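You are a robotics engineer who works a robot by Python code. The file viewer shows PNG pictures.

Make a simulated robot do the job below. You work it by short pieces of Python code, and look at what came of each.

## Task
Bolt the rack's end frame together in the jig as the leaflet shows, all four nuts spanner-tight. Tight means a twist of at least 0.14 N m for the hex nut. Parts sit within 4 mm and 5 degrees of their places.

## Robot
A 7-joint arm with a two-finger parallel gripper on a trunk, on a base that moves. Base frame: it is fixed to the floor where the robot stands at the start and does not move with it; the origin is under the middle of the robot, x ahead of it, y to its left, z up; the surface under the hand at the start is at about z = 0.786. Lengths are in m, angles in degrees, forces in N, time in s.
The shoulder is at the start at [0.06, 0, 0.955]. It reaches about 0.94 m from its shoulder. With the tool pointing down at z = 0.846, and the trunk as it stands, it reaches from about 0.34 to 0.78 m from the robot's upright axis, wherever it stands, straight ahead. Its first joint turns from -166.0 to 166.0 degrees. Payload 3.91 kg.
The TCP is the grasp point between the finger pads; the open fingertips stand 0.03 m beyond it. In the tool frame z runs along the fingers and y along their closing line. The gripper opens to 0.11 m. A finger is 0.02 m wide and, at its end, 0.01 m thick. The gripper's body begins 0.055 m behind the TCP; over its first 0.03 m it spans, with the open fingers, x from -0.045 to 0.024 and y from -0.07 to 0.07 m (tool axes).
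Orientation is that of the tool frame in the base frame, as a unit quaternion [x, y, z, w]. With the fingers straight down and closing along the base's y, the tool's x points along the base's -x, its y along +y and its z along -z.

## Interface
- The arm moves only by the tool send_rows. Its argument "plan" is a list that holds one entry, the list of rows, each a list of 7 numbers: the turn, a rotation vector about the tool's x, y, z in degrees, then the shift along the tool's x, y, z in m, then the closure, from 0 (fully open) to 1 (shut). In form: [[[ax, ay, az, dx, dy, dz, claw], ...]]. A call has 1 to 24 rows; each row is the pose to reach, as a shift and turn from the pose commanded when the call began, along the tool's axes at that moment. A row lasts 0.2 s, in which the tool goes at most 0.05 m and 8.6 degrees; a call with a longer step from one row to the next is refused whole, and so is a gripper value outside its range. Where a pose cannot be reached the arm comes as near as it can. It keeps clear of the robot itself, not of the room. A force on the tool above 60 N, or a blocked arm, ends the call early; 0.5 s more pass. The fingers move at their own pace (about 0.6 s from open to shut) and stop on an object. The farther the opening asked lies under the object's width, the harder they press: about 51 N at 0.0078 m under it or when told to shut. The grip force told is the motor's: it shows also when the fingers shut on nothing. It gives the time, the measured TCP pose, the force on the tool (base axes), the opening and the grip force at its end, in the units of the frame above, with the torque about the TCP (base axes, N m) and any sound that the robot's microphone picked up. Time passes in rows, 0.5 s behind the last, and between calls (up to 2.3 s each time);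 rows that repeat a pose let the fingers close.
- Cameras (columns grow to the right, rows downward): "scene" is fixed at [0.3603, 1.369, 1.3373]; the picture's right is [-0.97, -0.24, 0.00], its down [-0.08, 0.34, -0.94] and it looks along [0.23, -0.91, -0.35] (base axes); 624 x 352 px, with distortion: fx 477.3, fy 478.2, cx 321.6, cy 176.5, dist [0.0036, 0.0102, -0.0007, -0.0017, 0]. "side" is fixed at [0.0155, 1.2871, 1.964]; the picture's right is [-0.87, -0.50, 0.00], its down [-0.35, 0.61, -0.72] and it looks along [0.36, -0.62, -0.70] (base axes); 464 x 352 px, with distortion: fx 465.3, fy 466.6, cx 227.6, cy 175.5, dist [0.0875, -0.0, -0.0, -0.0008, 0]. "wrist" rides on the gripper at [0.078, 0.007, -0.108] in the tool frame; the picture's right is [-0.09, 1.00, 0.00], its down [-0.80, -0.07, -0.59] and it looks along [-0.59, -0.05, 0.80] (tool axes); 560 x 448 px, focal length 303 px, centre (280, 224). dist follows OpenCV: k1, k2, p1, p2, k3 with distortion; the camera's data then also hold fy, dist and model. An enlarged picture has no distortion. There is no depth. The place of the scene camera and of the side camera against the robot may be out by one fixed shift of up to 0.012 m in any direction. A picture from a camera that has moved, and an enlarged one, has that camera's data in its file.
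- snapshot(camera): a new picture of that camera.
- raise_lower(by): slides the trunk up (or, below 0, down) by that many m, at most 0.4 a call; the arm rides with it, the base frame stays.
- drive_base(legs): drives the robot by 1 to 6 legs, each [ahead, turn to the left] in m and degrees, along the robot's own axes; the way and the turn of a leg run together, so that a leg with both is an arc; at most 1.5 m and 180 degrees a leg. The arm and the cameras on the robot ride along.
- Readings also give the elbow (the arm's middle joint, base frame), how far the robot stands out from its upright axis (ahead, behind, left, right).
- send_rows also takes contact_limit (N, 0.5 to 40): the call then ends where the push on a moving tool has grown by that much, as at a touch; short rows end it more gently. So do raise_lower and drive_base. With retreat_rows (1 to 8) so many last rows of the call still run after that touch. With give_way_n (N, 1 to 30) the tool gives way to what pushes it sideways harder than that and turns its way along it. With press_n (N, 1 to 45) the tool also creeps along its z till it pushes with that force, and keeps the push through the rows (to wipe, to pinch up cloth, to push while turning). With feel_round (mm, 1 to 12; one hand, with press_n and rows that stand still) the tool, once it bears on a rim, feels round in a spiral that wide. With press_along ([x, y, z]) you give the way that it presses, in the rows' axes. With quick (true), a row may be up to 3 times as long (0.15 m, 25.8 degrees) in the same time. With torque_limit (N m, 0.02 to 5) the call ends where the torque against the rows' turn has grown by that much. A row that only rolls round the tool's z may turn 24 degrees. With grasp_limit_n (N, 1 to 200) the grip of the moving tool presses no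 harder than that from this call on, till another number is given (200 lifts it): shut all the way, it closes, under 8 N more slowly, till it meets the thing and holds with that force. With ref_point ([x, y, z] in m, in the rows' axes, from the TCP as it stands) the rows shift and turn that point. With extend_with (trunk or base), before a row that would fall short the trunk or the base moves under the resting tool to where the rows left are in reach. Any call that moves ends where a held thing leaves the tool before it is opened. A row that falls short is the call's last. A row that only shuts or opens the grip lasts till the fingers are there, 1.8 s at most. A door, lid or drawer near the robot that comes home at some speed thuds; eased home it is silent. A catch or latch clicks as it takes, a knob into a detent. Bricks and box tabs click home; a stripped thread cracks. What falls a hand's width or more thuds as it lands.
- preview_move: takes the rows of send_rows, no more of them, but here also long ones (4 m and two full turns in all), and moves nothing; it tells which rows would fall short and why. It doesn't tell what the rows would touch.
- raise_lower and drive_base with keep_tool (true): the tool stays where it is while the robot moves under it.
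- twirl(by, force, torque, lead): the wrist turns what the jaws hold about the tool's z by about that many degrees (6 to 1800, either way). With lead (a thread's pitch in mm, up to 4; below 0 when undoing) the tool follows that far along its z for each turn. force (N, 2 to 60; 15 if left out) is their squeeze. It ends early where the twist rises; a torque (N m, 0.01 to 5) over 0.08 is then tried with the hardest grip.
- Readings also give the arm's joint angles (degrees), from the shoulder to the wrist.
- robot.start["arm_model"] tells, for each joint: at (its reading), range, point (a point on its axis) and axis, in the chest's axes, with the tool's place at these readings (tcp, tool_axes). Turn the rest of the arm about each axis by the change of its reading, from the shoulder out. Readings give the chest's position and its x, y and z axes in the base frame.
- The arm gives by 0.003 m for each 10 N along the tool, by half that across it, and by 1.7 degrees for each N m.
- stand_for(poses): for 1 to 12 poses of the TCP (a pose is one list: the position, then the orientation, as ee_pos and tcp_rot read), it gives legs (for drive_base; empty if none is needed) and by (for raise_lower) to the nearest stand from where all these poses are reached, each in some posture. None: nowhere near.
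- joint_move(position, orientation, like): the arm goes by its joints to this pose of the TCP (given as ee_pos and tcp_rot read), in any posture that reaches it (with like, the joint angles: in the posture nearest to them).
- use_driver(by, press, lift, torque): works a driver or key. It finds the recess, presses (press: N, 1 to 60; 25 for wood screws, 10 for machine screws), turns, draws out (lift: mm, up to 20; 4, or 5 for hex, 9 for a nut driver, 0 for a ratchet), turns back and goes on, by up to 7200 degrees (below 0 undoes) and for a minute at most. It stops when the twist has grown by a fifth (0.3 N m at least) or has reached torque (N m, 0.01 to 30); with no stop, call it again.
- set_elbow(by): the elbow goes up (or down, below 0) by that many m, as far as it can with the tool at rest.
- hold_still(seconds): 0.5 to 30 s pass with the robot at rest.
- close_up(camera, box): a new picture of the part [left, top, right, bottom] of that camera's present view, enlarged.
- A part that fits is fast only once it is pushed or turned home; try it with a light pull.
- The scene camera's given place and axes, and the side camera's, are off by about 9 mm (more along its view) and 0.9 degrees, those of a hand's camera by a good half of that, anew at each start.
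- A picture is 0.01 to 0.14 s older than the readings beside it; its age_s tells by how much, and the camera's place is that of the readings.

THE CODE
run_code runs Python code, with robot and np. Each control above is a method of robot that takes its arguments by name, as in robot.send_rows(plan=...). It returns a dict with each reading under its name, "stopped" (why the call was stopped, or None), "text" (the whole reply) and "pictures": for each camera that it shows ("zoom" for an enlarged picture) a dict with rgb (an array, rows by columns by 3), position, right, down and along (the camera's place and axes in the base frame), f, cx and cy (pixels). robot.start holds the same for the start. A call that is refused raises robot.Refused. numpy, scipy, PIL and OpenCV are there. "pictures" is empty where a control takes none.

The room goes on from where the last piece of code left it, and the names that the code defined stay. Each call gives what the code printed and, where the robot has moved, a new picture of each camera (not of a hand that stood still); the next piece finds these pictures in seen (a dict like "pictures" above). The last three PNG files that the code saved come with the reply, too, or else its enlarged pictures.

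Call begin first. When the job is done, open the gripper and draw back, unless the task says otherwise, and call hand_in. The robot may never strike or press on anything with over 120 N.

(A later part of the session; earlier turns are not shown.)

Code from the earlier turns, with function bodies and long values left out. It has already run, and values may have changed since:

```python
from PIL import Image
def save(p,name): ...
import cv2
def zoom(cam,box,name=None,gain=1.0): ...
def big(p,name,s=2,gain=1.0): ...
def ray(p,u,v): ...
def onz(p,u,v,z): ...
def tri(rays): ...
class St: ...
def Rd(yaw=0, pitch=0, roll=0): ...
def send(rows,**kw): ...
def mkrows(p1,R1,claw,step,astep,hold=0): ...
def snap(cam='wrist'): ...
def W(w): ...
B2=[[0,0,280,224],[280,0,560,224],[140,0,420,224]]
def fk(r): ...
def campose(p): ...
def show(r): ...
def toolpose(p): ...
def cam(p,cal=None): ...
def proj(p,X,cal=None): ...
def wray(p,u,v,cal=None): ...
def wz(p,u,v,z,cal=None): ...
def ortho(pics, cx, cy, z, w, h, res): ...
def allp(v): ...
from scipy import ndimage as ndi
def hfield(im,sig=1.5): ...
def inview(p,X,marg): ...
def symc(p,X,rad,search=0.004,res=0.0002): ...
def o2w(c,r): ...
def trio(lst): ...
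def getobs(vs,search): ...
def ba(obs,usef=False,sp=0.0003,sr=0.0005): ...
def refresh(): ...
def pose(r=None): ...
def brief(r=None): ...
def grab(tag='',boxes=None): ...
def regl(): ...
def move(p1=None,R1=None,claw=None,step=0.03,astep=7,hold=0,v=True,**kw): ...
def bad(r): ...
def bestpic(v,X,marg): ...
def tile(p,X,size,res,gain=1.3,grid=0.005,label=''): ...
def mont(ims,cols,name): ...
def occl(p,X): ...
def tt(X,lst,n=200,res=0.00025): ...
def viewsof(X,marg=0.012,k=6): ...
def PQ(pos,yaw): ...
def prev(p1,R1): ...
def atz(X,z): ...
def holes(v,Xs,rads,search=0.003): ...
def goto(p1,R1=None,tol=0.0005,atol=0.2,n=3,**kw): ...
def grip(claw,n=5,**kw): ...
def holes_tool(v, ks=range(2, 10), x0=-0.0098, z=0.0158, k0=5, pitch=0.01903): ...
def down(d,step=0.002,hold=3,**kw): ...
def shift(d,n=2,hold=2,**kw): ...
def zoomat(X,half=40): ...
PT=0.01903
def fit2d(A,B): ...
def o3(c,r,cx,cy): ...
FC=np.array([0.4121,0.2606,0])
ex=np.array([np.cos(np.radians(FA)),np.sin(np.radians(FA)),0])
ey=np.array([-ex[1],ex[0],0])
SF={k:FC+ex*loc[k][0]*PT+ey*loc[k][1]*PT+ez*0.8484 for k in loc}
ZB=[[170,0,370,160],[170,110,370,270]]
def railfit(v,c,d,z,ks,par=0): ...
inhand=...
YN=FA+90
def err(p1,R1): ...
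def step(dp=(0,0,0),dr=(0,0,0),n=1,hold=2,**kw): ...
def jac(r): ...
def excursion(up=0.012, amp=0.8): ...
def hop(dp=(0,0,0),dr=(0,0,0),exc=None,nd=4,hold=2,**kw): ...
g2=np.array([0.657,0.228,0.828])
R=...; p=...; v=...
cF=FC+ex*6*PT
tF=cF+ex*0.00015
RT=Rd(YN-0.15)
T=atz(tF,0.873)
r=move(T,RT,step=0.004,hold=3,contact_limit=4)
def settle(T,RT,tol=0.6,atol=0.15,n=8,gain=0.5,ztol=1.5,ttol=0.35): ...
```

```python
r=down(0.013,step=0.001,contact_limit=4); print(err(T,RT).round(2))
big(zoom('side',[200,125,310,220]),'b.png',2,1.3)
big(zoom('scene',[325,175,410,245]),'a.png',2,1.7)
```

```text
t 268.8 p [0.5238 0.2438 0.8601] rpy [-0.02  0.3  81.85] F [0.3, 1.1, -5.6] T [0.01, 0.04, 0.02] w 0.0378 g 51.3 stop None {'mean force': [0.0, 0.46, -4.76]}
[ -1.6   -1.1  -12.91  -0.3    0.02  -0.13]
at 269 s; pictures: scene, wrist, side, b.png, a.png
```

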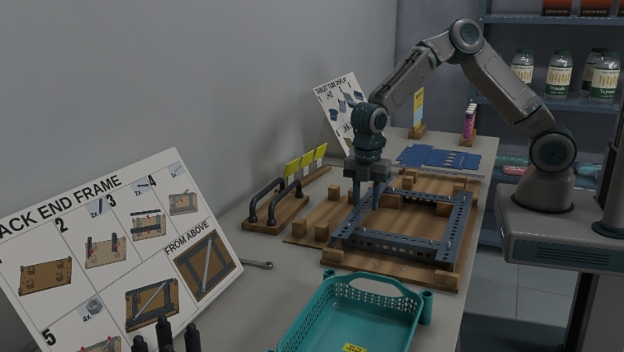

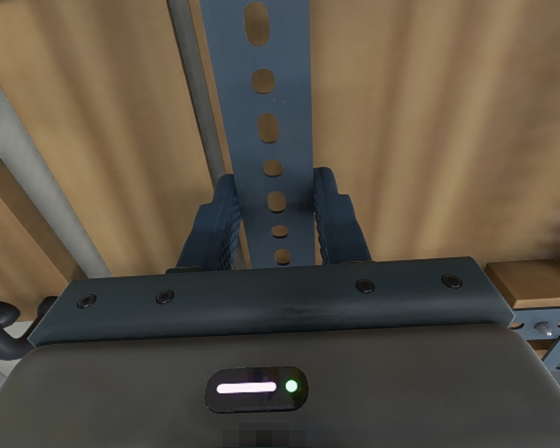

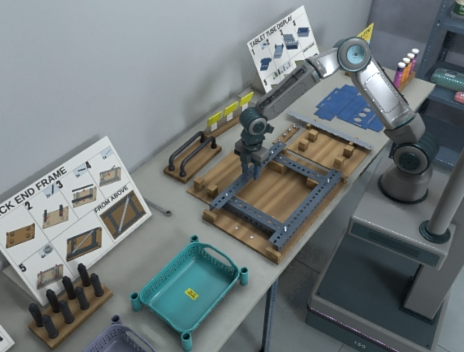

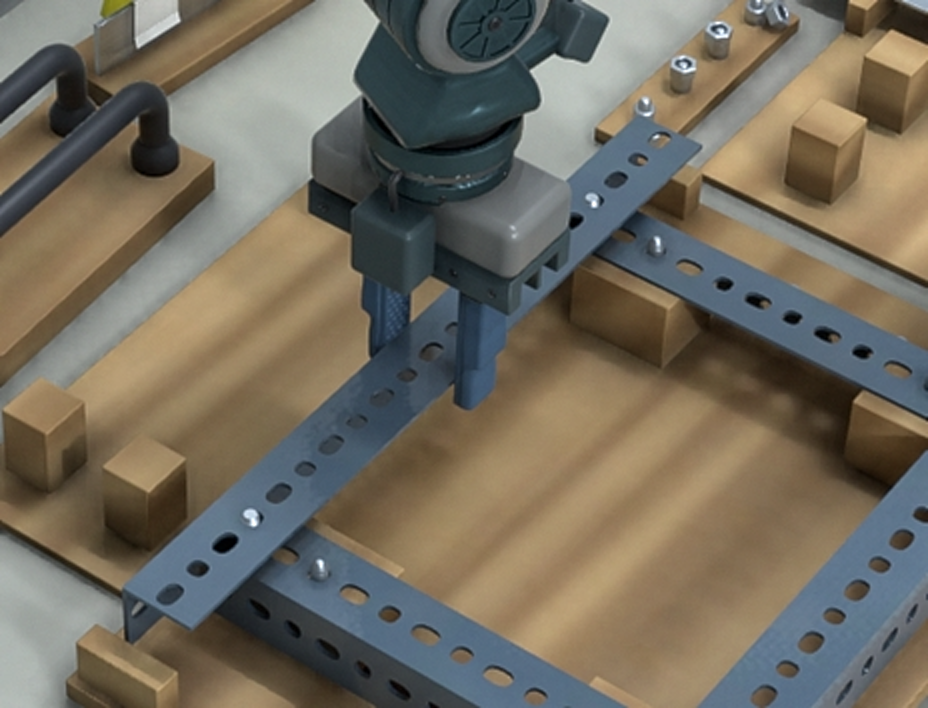

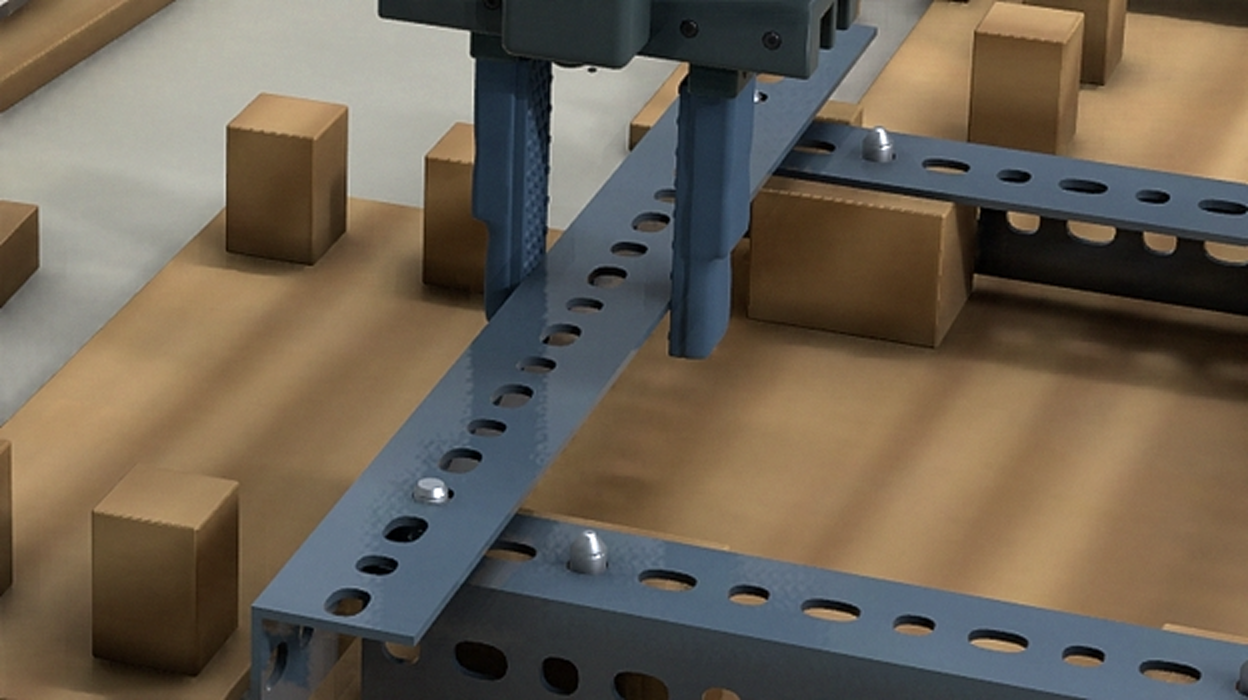

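```python
r=down(0.014,step=0.001,contact_limit=8); print(err(T,RT).round(2))
big(zoom('scene',[315,175,410,260]),'a.png',2,1.7)
```

```text
t 271.9 p [0.5257 0.2446 0.8505] rpy [ 0.04  0.1  81.88] F [0.0, -1.7, -1.5] T [0.04, -0.01, 0.03] w 0.0378 g 50.8 stop stopped in row 13: the force on the tool changed by as much as was asked; the commanded pose now lies on the row's line, as far along as the tool got 
[  0.4   -0.3  -22.54  -0.09   0.06  -0.1 ]
at 272 s; pictures: scene, wrist, side, a.png
```

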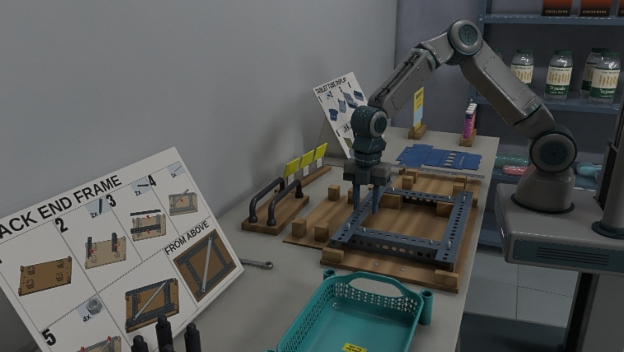

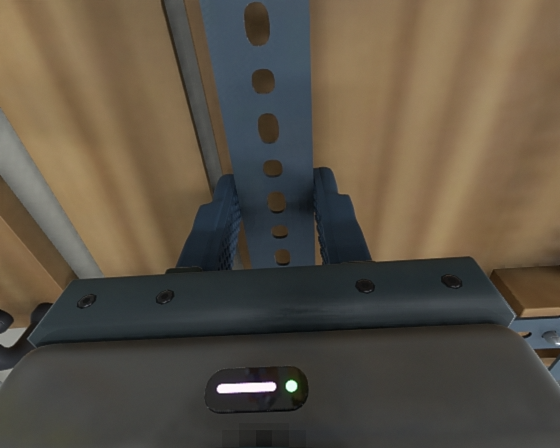

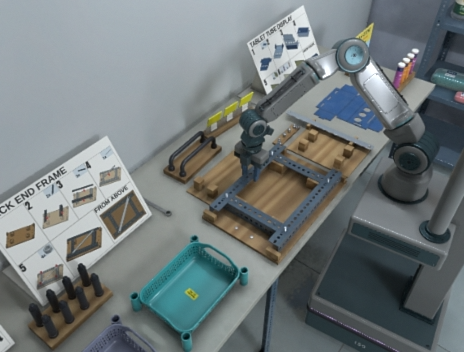

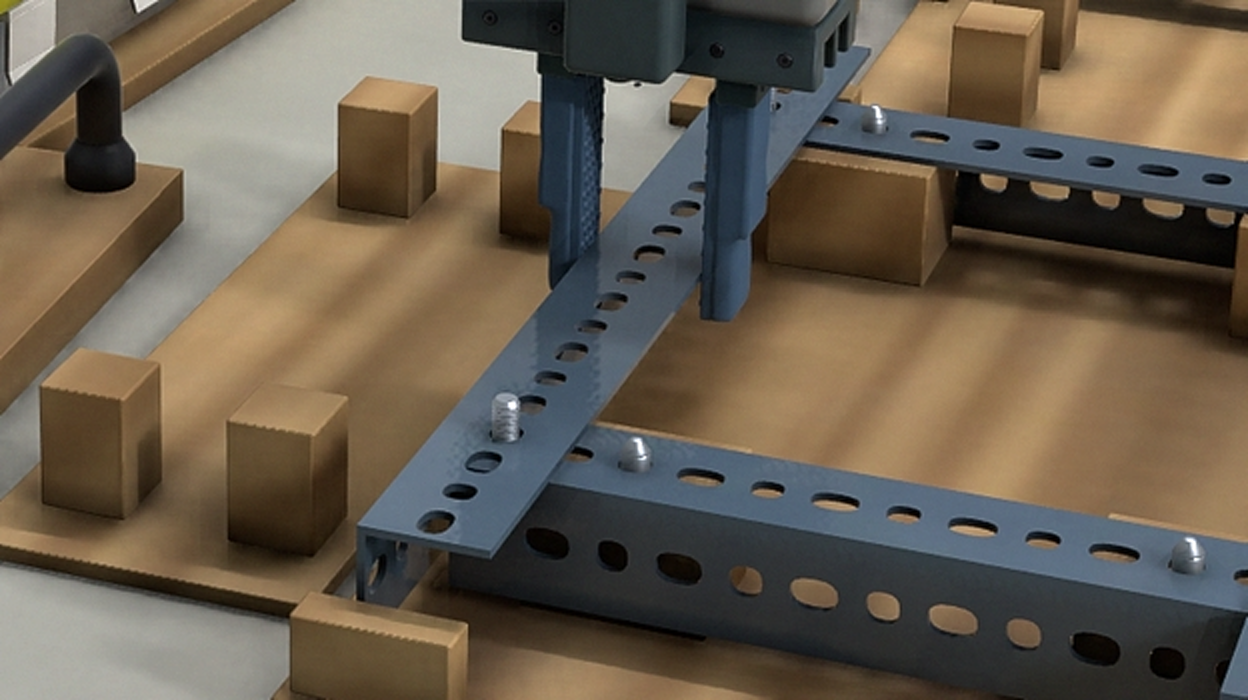

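```python
r=grip(W(0.06),4)
p,R=pose(); move(p+[0,0,0.09],R,step=0.012,hold=1)
r=move([0.45,0.05,1.0],Rd(-8)); print(r['joint angles'])
bv=[]
for pos,yaw in [([0.39,-0.16,1.0],-98),([0.39,-0.10,1.0],-98)]:
    r=move(pos,Rd(yaw),hold=3); print(r['joint angles'])
    v=grab('brace',B2); bv.append(v)
Image.fromarray(np.hstack([ortho(allp(v),0.38,-0.14,0.825,0.2,0.46,0.0005) for v in bv])).save('a.png')
```

```text
t 273.1 p [0.5257 0.2448 0.8502] rpy [ 0.04  0.11 81.89] F [-0.1, 0.1, 0.0] T [-0.01, -0.02, 0.01] w 0.0593 g 0.0 stop None {'mean force': [-0.14, 0.04, -0.36]}
t 275.1 p [0.5245 0.2465 0.9423] rpy [-0.09 -0.01 81.88] F [-0.3, 0.0, -0.1] T [-0.03, -0.01, 0.02] w 0.0593 g 0.1 stop None 
t 278.3 p [0.4505 0.0461 0.9999] rpy [ 0.15 -0.04 -8.17] F [1.1, 0.6, 0.9] T [0.01, -0.01, -0.01] w 0.0593 g 0.0 stop None 
[28.8, 4.9, 37.6, 113.4, -3.2, 62.7, 18.4]
t 281.7 p [ 0.3887 -0.1591  0.9985] rpy [  0.05   0.11 -97.82] F [-0.1, 0.1, 0.3] T [0.01, 0.0, -0.01] w 0.0593 g 0.2 stop None {'mean force': [-0.25, -0.14, 0.08]}
[43.4, 0.3, 17.8, 117.8, 0.0, 62.0, 72.2]
t 282.8 p [ 0.3899 -0.102   1.002 ] rpy [ -0.16  -0.3  -98.14] F [0.7, -0.2, -0.1] T [0.02, 0.0, 0.0] w 0.0593 g 0.0 stop None {'mean force': [0.05, 0.3, -0.12]}
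[39.0, -3.2, 21.4, 120.9, 0.9, 62.2, 80.1]
at 283 s; pictures: scene, wrist, side, a.png
```

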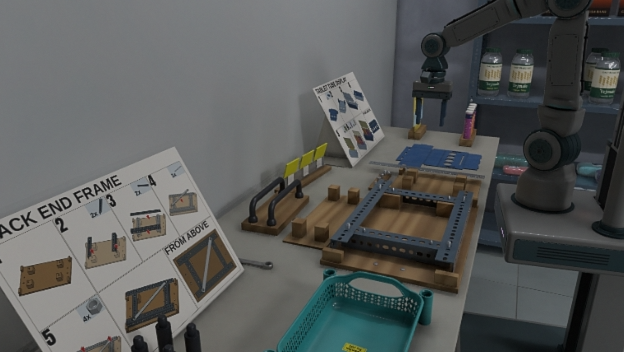

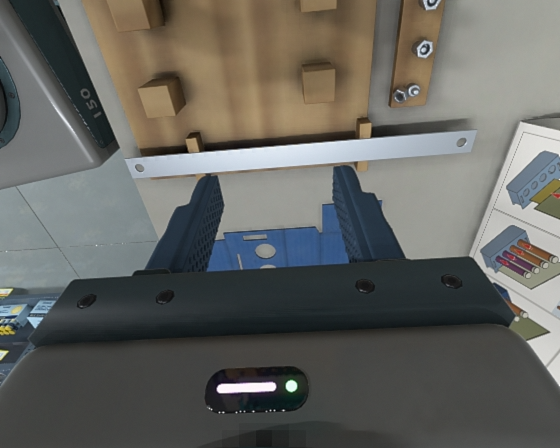

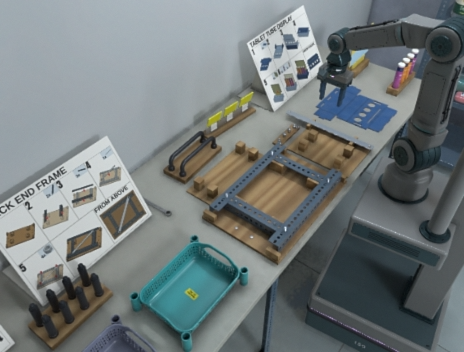

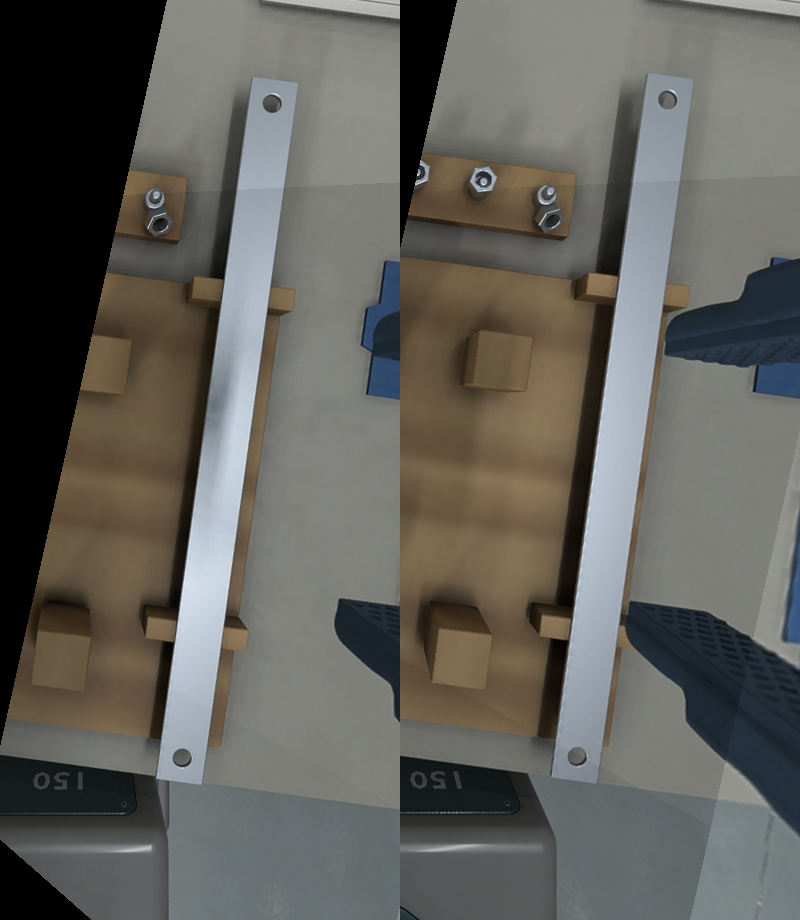

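```python
def o4(c,r): return np.array([0.38+(459.5-r)*0.0005,-0.14+(199.5-c)*0.0005,0.825])
BH={}
for nm,lst in [('far',[(272,103),(268,99)]),('near',[(182,757),(177,756)])]:
    rays=[]
    for v,(c,r) in zip(bv,lst):
        o=cam(v['pic'])[0]; d=o4(c,r)-o; rays.append((o,d/np.linalg.norm(d)))
    BH[nm]=tri(rays)[0]; print(nm,tri(rays))
for pos,yaw in [([0.55,-0.16,0.92],-98),([0.56,-0.22,0.92],-98),([0.30,-0.17,0.95],-98),([0.30,-0.11,0.95],-98)]:
    r=move(pos,Rd(yaw),claw=0,hold=3)
    if bad(r): break
    v=grab('brace'); v['z']=[zoomat(BH['far' if pos[0]>0.4 else 'near'],48)]; bv.append(v)
ims=[]
for nm in BH:
    for it in range(2):
        rays=[];X=BH[nm]
        for v in bv:
            p=bestpic(v,X,0.008)
            if p is None or occl(p,X): continue
            Y,sc=symc(p,X,0.0055,0.004); o=cam(p)[0]
            if it: ims.append(tile(p,X,0.04,0.000133,label=nm)); print(nm,Y,sc)
            if sc>0.5: rays.append((o,(Y-o)/np.linalg.norm(Y-o)))
        BH[nm],e=tri(rays); print(nm,BH[nm],np.round(np.array(e)*1000,2))
d=BH['far']-BH['near']; print(np.linalg.norm(d),np.degrees(np.arctan2(d[1],d[0])))
mont(ims,4,'a.png')
```

```text
far (array([ 0.5658, -0.1807,  0.8123]), [0.0008565753975169183, 0.0008565753975169771])
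near (array([ 0.2235, -0.1336,  0.812 ]), [0.00021307996501418604, 0.0002130799650141475])
t 284.9 p [ 0.5513 -0.157   0.9194] rpy [  0.07  -0.16 -97.98] F [-0.2, 0.2, 0.3] T [0.05, 0.03, 0.04] w 0.1098 g 0.1 stop None {'mean force': [0.5, -0.14, -0.43]}
t 286.2 p [ 0.5611 -0.2222  0.9214] rpy [  0.09  -0.01 -97.87] F [-0.4, -0.4, 0.6] T [-0.01, 0.01, 0.05] w 0.1098 g 0.1 stop None {'mean force': [-0.11, -0.32, 0.05]}
t 288.7 p [ 0.299  -0.1674  0.9523] rpy [ -0.24   0.18 -98.08] F [-0.5, 0.8, -0.3] T [0.04, -0.03, 0.03] w 0.1098 g 0.1 stop None {'mean force': [-0.26, -0.01, -0.27]}
t 289.8 p [ 0.298  -0.1105  0.9473] rpy [  0.1   -0.15 -98.01] F [-0.8, 0.5, 0.3] T [0.01, -0.02, 0.01] w 0.1098 g 0.1 stop None {'mean force': [-0.24, 0.48, -0.2]}
far [ 0.5684 -0.1829  0.8067] [0.93 0.84 0.36 0.42]
far [ 0.5675 -0.1822  0.8067] 0.6988465540624155
far [ 0.5692 -0.1834  0.8067] 0.6531502536533164
far [ 0.568  -0.1828  0.8067] 0.6890561832680984
far [ 0.5687 -0.1832  0.8067] 0.7171080922083015
far [ 0.5684 -0.1829  0.8066] [0.92 0.83 0.37 0.45]
near [ 0.2208 -0.1341  0.8088] [0.22 0.39 0.61]
near [ 0.221  -0.134   0.8088] 0.7548420913999176
near [ 0.2212 -0.1339  0.8088] 0.6967560362897415
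near [ 0.2202 -0.1344  0.8088] 0.5716688908957909
near [ 0.2209 -0.134   0.8091] [0.22 0.38 0.6 ]
0.3509456778950081 -8.011597814136914
at 290 s; pictures: scene, wrist, side, a.png
```

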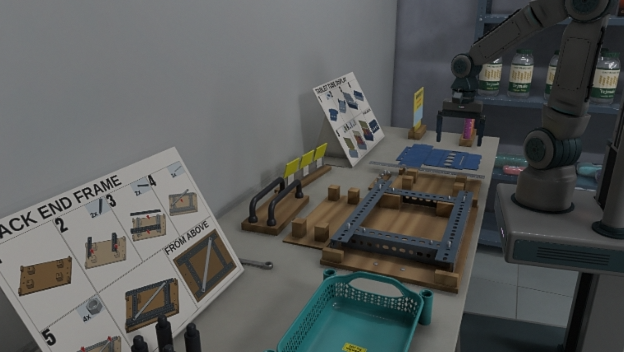

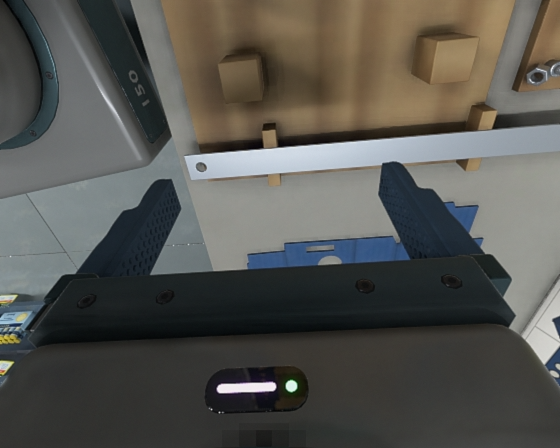

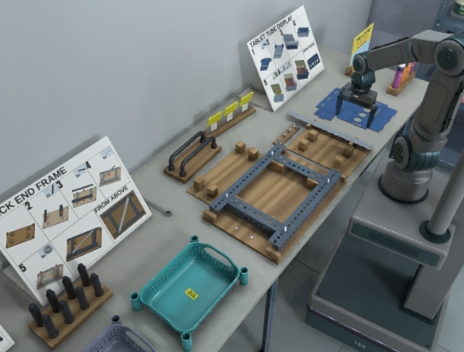

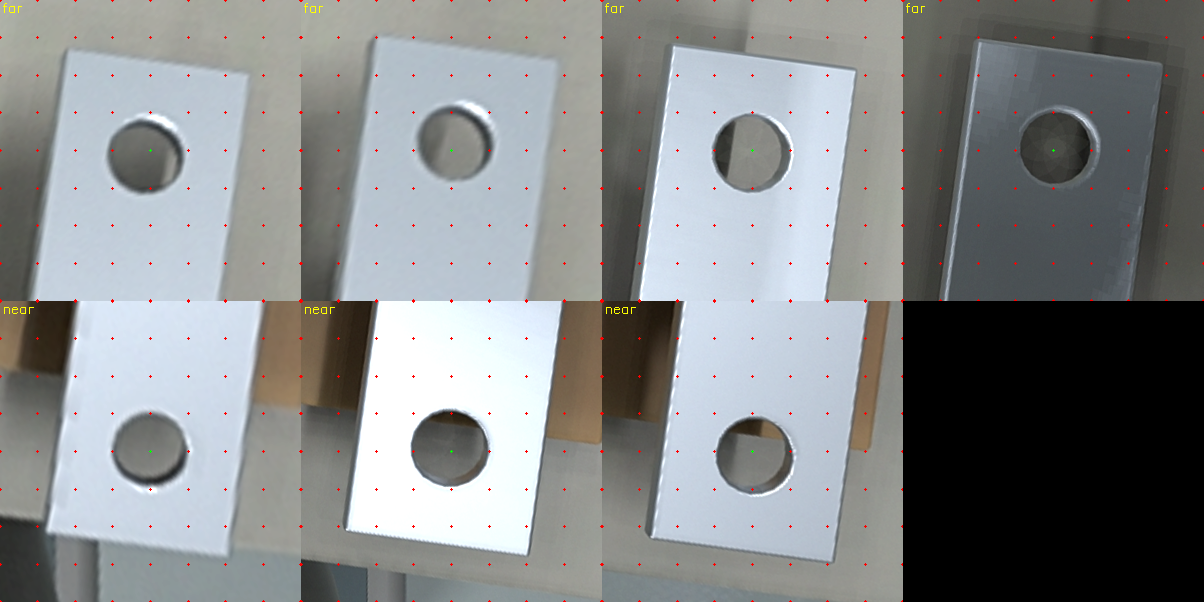

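```python
gD=(BH['far']+BH['near'])/2
move(atz(gD,0.93),Rd(-8.0),claw=W(0.045))
r=move(atz(gD,0.86),Rd(-8.0),step=0.01,hold=2); print(r['joint angles'])
T=atz(gD,0.828); RT=Rd(-8.0)
r=move(T,RT,step=0.005,hold=2,contact_limit=6)
if not bad(r):
    settle(T,RT,tol=0.8,atol=0.3,ttol=0.25)
    v=grab('preD',ZB)
    r=grip(1.0,5)
    p,R=pose(); pgD=(p,R); print('in tool',[R.inv().apply(BH[k]-p) for k in BH])
    v=grab('gripD',ZB)
    move(p+[0,0,0.015],R,step=0.004,hold=1)
    r=move(p+[0,0,0.10],R,step=0.012,hold=2)
    vD=grab('liftD',ZB)
    big(zoom('scene',[360,110,495,200]),'a.png',2,1.7)
```

```text
t 292.9 p [ 0.3968 -0.158   0.9273] rpy [ 0.38  0.31 -7.88] F [-0.6, 0.9, -0.3] T [-0.02, 0.03, -0.02] w 0.0445 g 0.0 stop None 
t 294.8 p [ 0.395  -0.1597  0.8634] rpy [-0.23  0.04 -7.96] F [0.1, -0.9, 0.2] T [-0.01, -0.02, 0.04] w 0.0445 g 0.0 stop None {'mean force': [0.12, 0.05, -0.14]}
[47.0, 14.0, 24.1, 128.4, -9.2, 39.2, -8.3]
t 297.0 p [ 0.3954 -0.1585  0.8263] rpy [ 0.07 -0.19 -7.92] F [0.0, 0.3, -0.3] T [0.01, 0.01, 0.02] w 0.0445 g 0.1 stop None {'mean force': [-0.06, -0.16, 0.16]}
settled 7 [-0.21 -0.27  0.71 -0.06 -0.07  0.21]
t 303.4 p [ 0.3955 -0.1587  0.8287] rpy [-0.13 -0.1  -8.19] F [-0.5, -0.1, 1.0] T [0.02, 0.07, 0.0] w 0.0241 g 50.5 stop None {'mean force': [0.16, 0.21, 0.24]}
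in tool [array([-0.1746,  0.0007,  0.0223]), array([ 0.1763, -0.0004,  0.0193])]
t 304.5 p [ 0.3946 -0.1581  0.8446] rpy [-0.06 -0.22 -8.27] F [-0.4, -1.1, -2.0] T [0.01, 0.0, 0.01] w 0.0241 g 50.5 stop None 
t 306.8 p [ 0.3967 -0.1594  0.9271] rpy [-0.11  0.02 -8.24] F [0.0, -0.7, -1.6] T [0.03, 0.0, 0.01] w 0.0241 g 51.2 stop None {'mean force': [-0.13, 0.25, -1.5]}
at 307 s; pictures: scene, wrist, side, a.png
```

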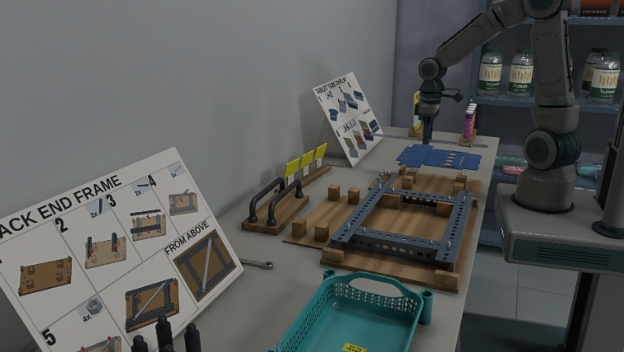

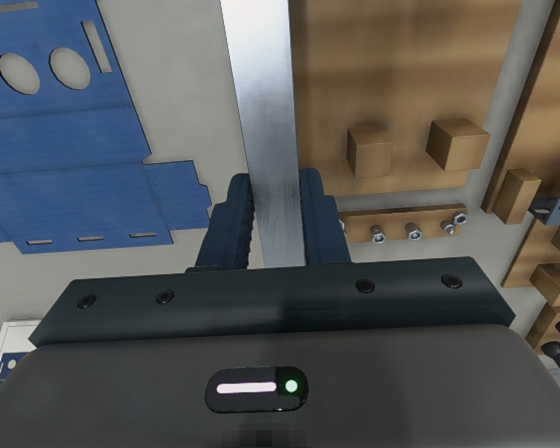

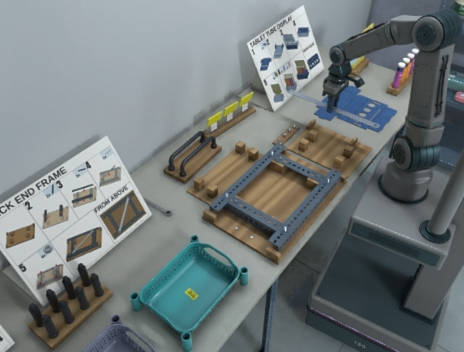

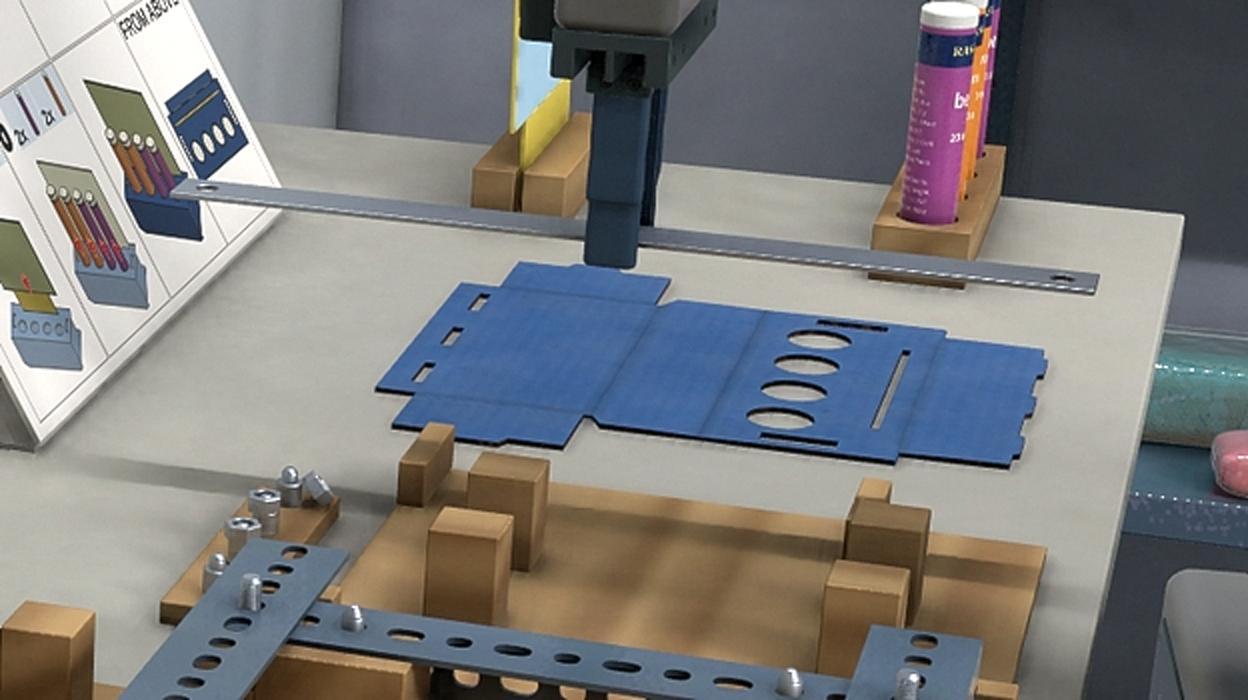

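```python
def toolortho(p,x0,x1,y0,y1,z,res):
    pt,Rt=toolpose(p); xs=np.arange(x0,x1,res); ys=np.arange(y0,y1,res)
    X,Y=np.meshgrid(xs,ys,indexing='ij'); Pn=pt+Rt.apply(np.stack([X.ravel(),Y.ravel(),np.full(X.size,z)],1))
    uv=proj(p,Pn).reshape(len(xs),len(ys),2).astype(np.float32)
    return cv2.remap(p['rgb'],uv[...,0],uv[...,1],cv2.INTER_CUBIC),xs,ys
def edges(v,z=0.0207,half=0.0125):
    pts=[]
    for p,(x0,x1) in zip(v['z'],[(0.02,0.08),(-0.035,-0.018)]):
        im,xs,ys=toolortho(p,x0,x1,-0.02,0.02,z,0.0001); a=im.astype(float)
        g=np.linalg.norm(ndi.gaussian_filter(a,(6,1.5,0),order=(0,1,0)),axis=2)
        for i in range(15,len(xs)-15,40):
            e=[]
            for s in (-1,1):
                m=np.abs(ys-s*half)<0.0015; e.append(ys[m][np.argmax(g[i][m])])
            pts.append([xs[i]]+e)
    return np.array(pts)
E=edges(vD); print((E*1000).round(2)); print(np.polyfit(E[:,0],E[:,1:].mean(1),1)*[57.3,1000])
dD=SF['FR']-SF['NL']; YD=np.degrees(np.arctan2(dD[1],dD[0])); print(YD)
move([0.44,0.0,0.93],Rd(-30),step=0.02,astep=4)
r=move(atz(FC,0.92),Rd(YD),step=0.02,astep=4,hold=2); print(r['joint angles'])
vD2=grab('overD',ZB); E=edges(vD2); print(np.polyfit(E[:,0],E[:,1:].mean(1),1)*[57.3,1000])
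```

```text
[[ 21.5 -12.2  12. ]
 [ 25.5 -12.2  11.9]
 [ 29.5 -12.2  11.9]
 [ 33.5 -12.3  11.9]
 [ 37.5 -12.3  11.9]
 [ 41.5 -12.3  11.8]
 [ 45.5 -12.4  11.8]
 [ 49.5 -12.4  11.8]
 [ 53.5 -12.4  11.7]
 [ 57.5 -12.5  11.7]
 [ 61.5 -12.5  11.7]
 [ 65.5 -12.5  11.7]
 [ 69.5 -12.6  11.6]
 [ 73.5 -12.6  11.6]
 [ 77.5 -12.6  11.6]
 [-33.5 -12.2  13.2]
 [-29.5 -12.2  13. ]
 [-25.5 -12.2  13. ]
 [-21.5 -12.2  12.8]]
[-0.5125  0.1346]
-57.26870535499553
t 309.1 p [ 0.4371 -0.0018  0.9318] rpy [  0.07   0.12 -29.63] F [-0.4, -0.6, -1.9] T [0.03, -0.05, 0.0] w 0.0241 g 50.7 stop None 
t 312.5 p [0.4149 0.2627 0.9175] rpy [  0.02   0.4  -57.21] F [0.0, -0.1, -2.0] T [0.03, 0.02, -0.04] w 0.0241 g 50.7 stop None {'mean force': [-0.31, 0.38, -1.78]}
[-4.9, 19.8, 37.8, 111.8, -14.5, 53.2, 107.0]
[-0.4013 -0.0563]
at 312 s; pictures: scene, wrist, side, 650_zoom.png, 651_zoom.png
```

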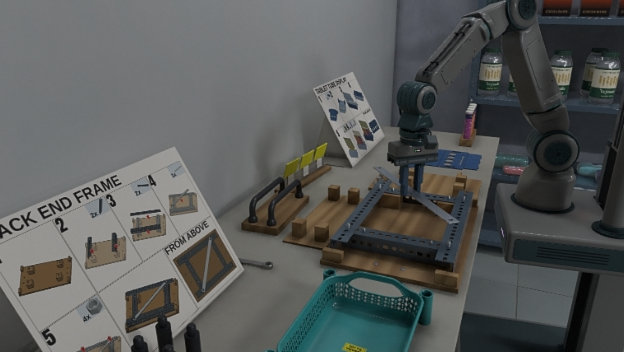

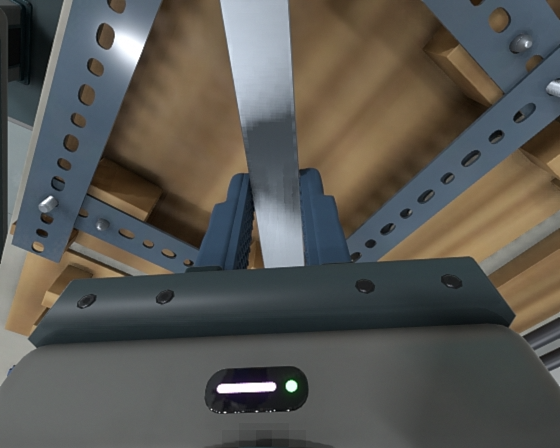

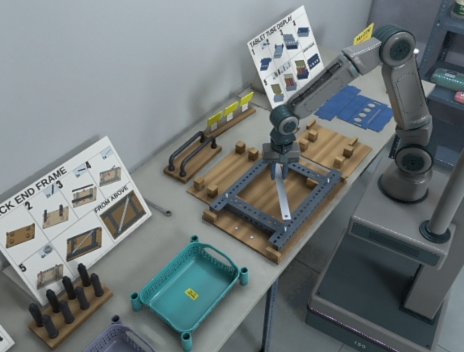

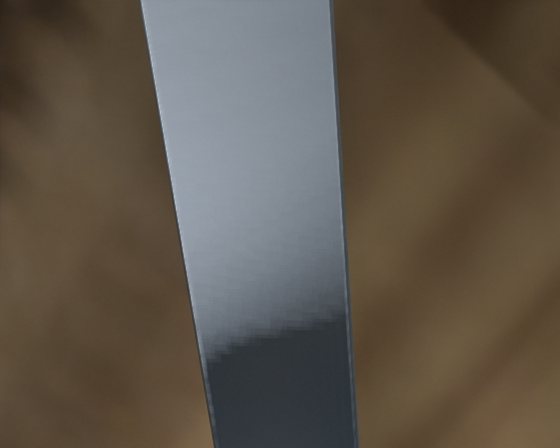

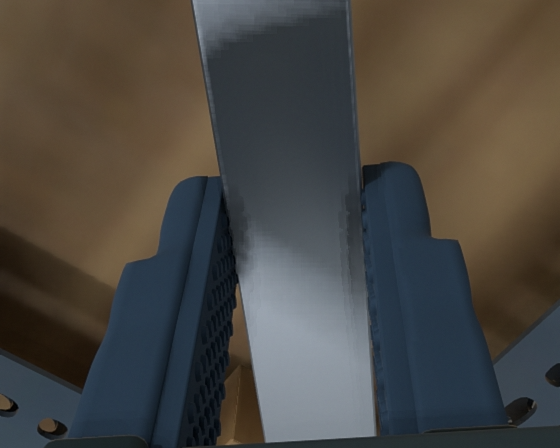

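```python
RT=Rd(YD-0.38); T=atz(FC,0.878)-RT.apply([0.0008,0,0])
r=move(T,RT,step=0.005,hold=3,contact_limit=3); print(err(T,RT).round(2))
settle(T,RT,tol=0.6,atol=0.12,ttol=0.3,n=12)
big(zoom('side',[268,205,308,237]),'a.png',1,1.3)
big(zoom('side',[258,128,298,160]),'b.png',1,1.3)
big(zoom('scene',[365,165,470,240]),'c.png',2,1.7)
```

```text
t 314.8 p [0.4107 0.2595 0.8786] rpy [ -0.3   -0.14 -57.68] F [-0.8, 0.4, -1.0] T [-0.02, 0.01, 0.02] w 0.0241 g 51.3 stop None {'mean force': [-0.02, 0.21, -1.23]}
[-1.84 -0.43  0.63 -0.28  0.18 -0.03]
settled 2 [-0.41 -0.07  0.37 -0.08 -0.27  0.11]
at 316 s; pictures: scene, wrist, side, a.png, b.png, c.png
```

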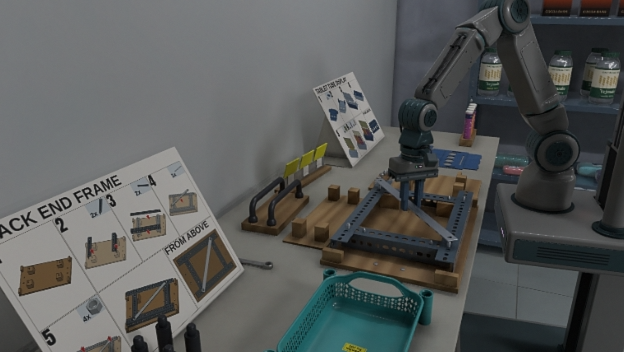

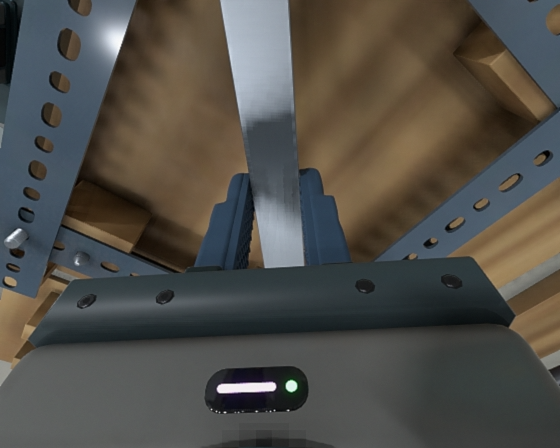

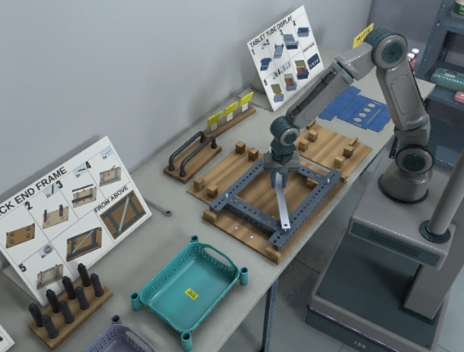

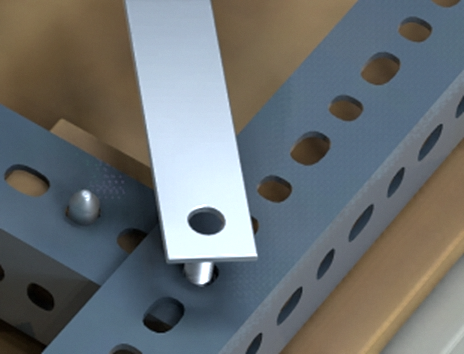

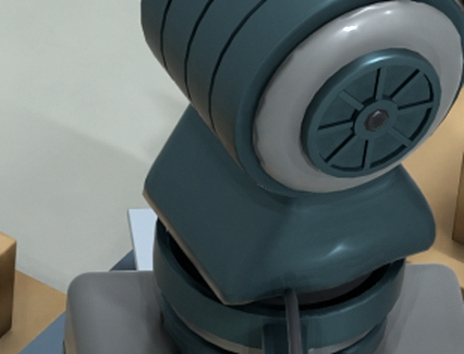

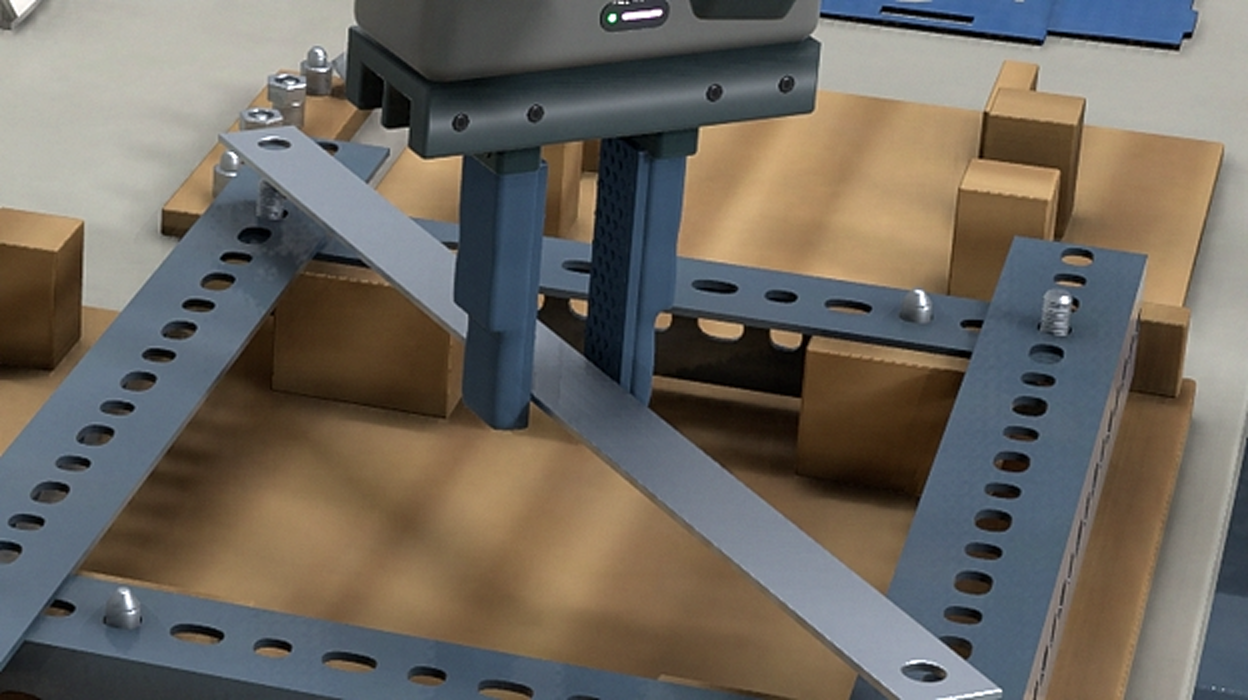

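```python
r=down(0.013,step=0.001,contact_limit=3); print(err(T,RT).round(2))
big(zoom('side',[268,205,308,237]),'a.png',1,1.3)
big(zoom('scene',[365,170,470,250]),'c.png',2,1.7)
```

```text
t 319.6 p [0.412  0.2607 0.8661] rpy [  0.17  -0.26 -57.62] F [0.3, -0.6, -1.2] T [-0.01, -0.01, 0.03] w 0.0241 g 50.8 stop None {'mean force': [-0.16, -0.22, -2.13]}
[ -0.5    0.8  -11.87  -0.13  -0.28   0.03]
at 320 s; pictures: scene, wrist, side, a.png, c.png
```

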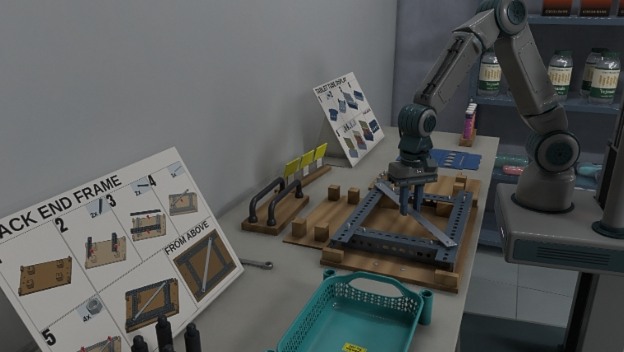

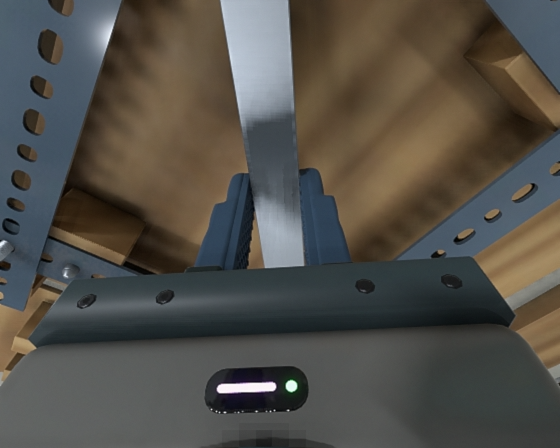

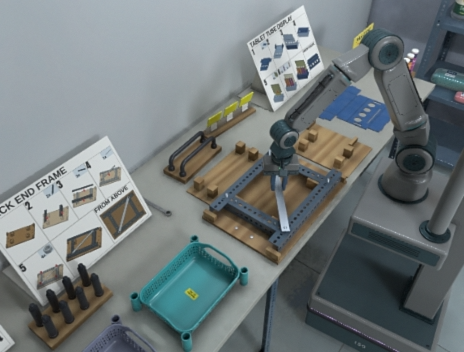

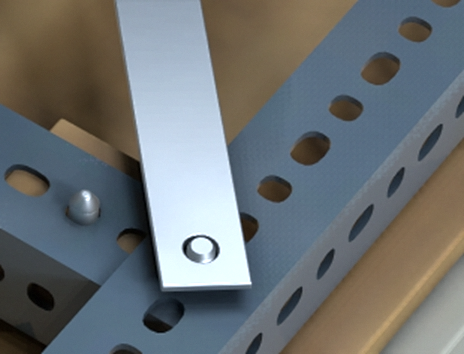

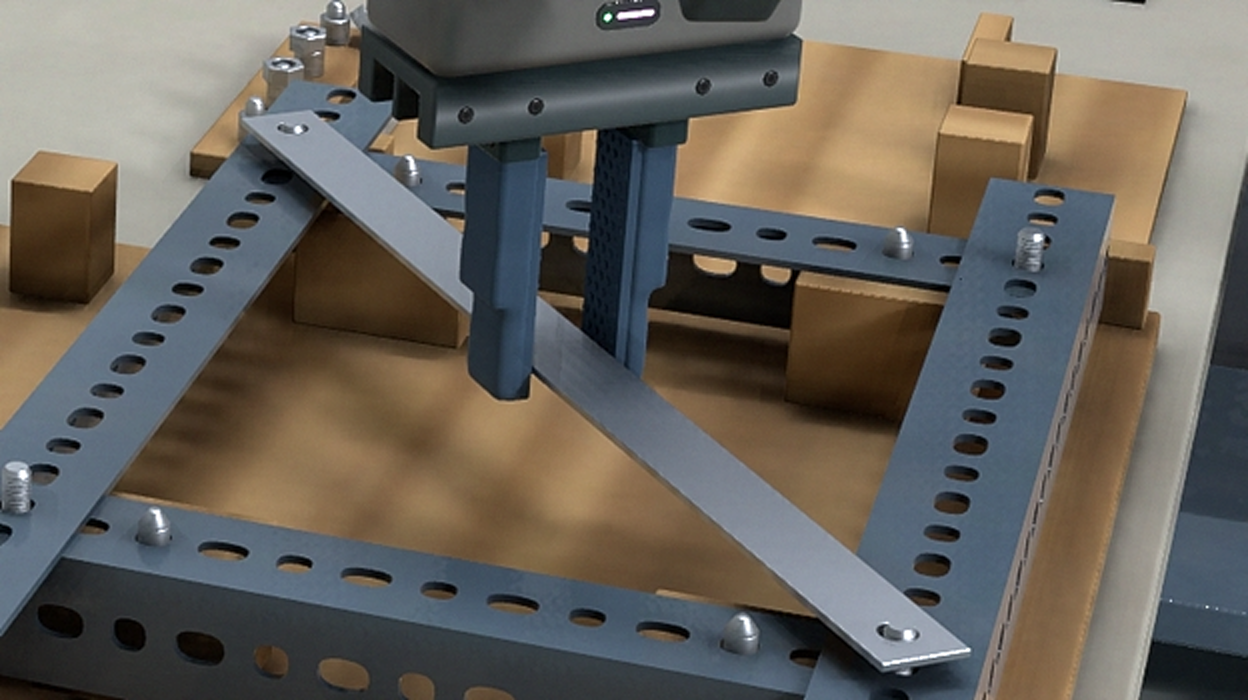

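```python
r=down(0.014,step=0.001,contact_limit=6); print(err(T,RT).round(2))
if pose()[0][2]<0.861:
    r=grip(W(0.05),4)
    p,R=pose(); move(p+[0,0,0.08],R,step=0.012,hold=1)
big(zoom('scene',[325,165,475,265]),'c.png',2,1.7)
```

```text
t 322.1 p [0.4125 0.2604 0.8601] rpy [  0.13  -0.26 -57.65] F [0.3, 0.8, -2.4] T [0.01, -0.01, 0.03] w 0.0241 g 50.5 stop stopped in row 10: the force on the tool changed by as much as was asked; the commanded pose now lies on the row's line, as far along as the tool got 
[ -0.01   0.43 -17.87  -0.15  -0.24  -0.01]
t 323.2 p [0.4128 0.2603 0.8593] rpy [  0.14  -0.19 -57.68] F [-0.4, 0.5, -0.2] T [0.0, 0.0, 0.03] w 0.05 g 0.0 stop None {'mean force': [-0.18, 0.05, -0.48]}
t 325.4 p [0.4116 0.2591 0.9404] rpy [  0.24  -0.21 -57.59] F [0.3, -0.1, -0.5] T [0.04, 0.01, -0.02] w 0.05 g 0.1 stop None
at 325 s; pictures: scene, wrist, side, c.png
```

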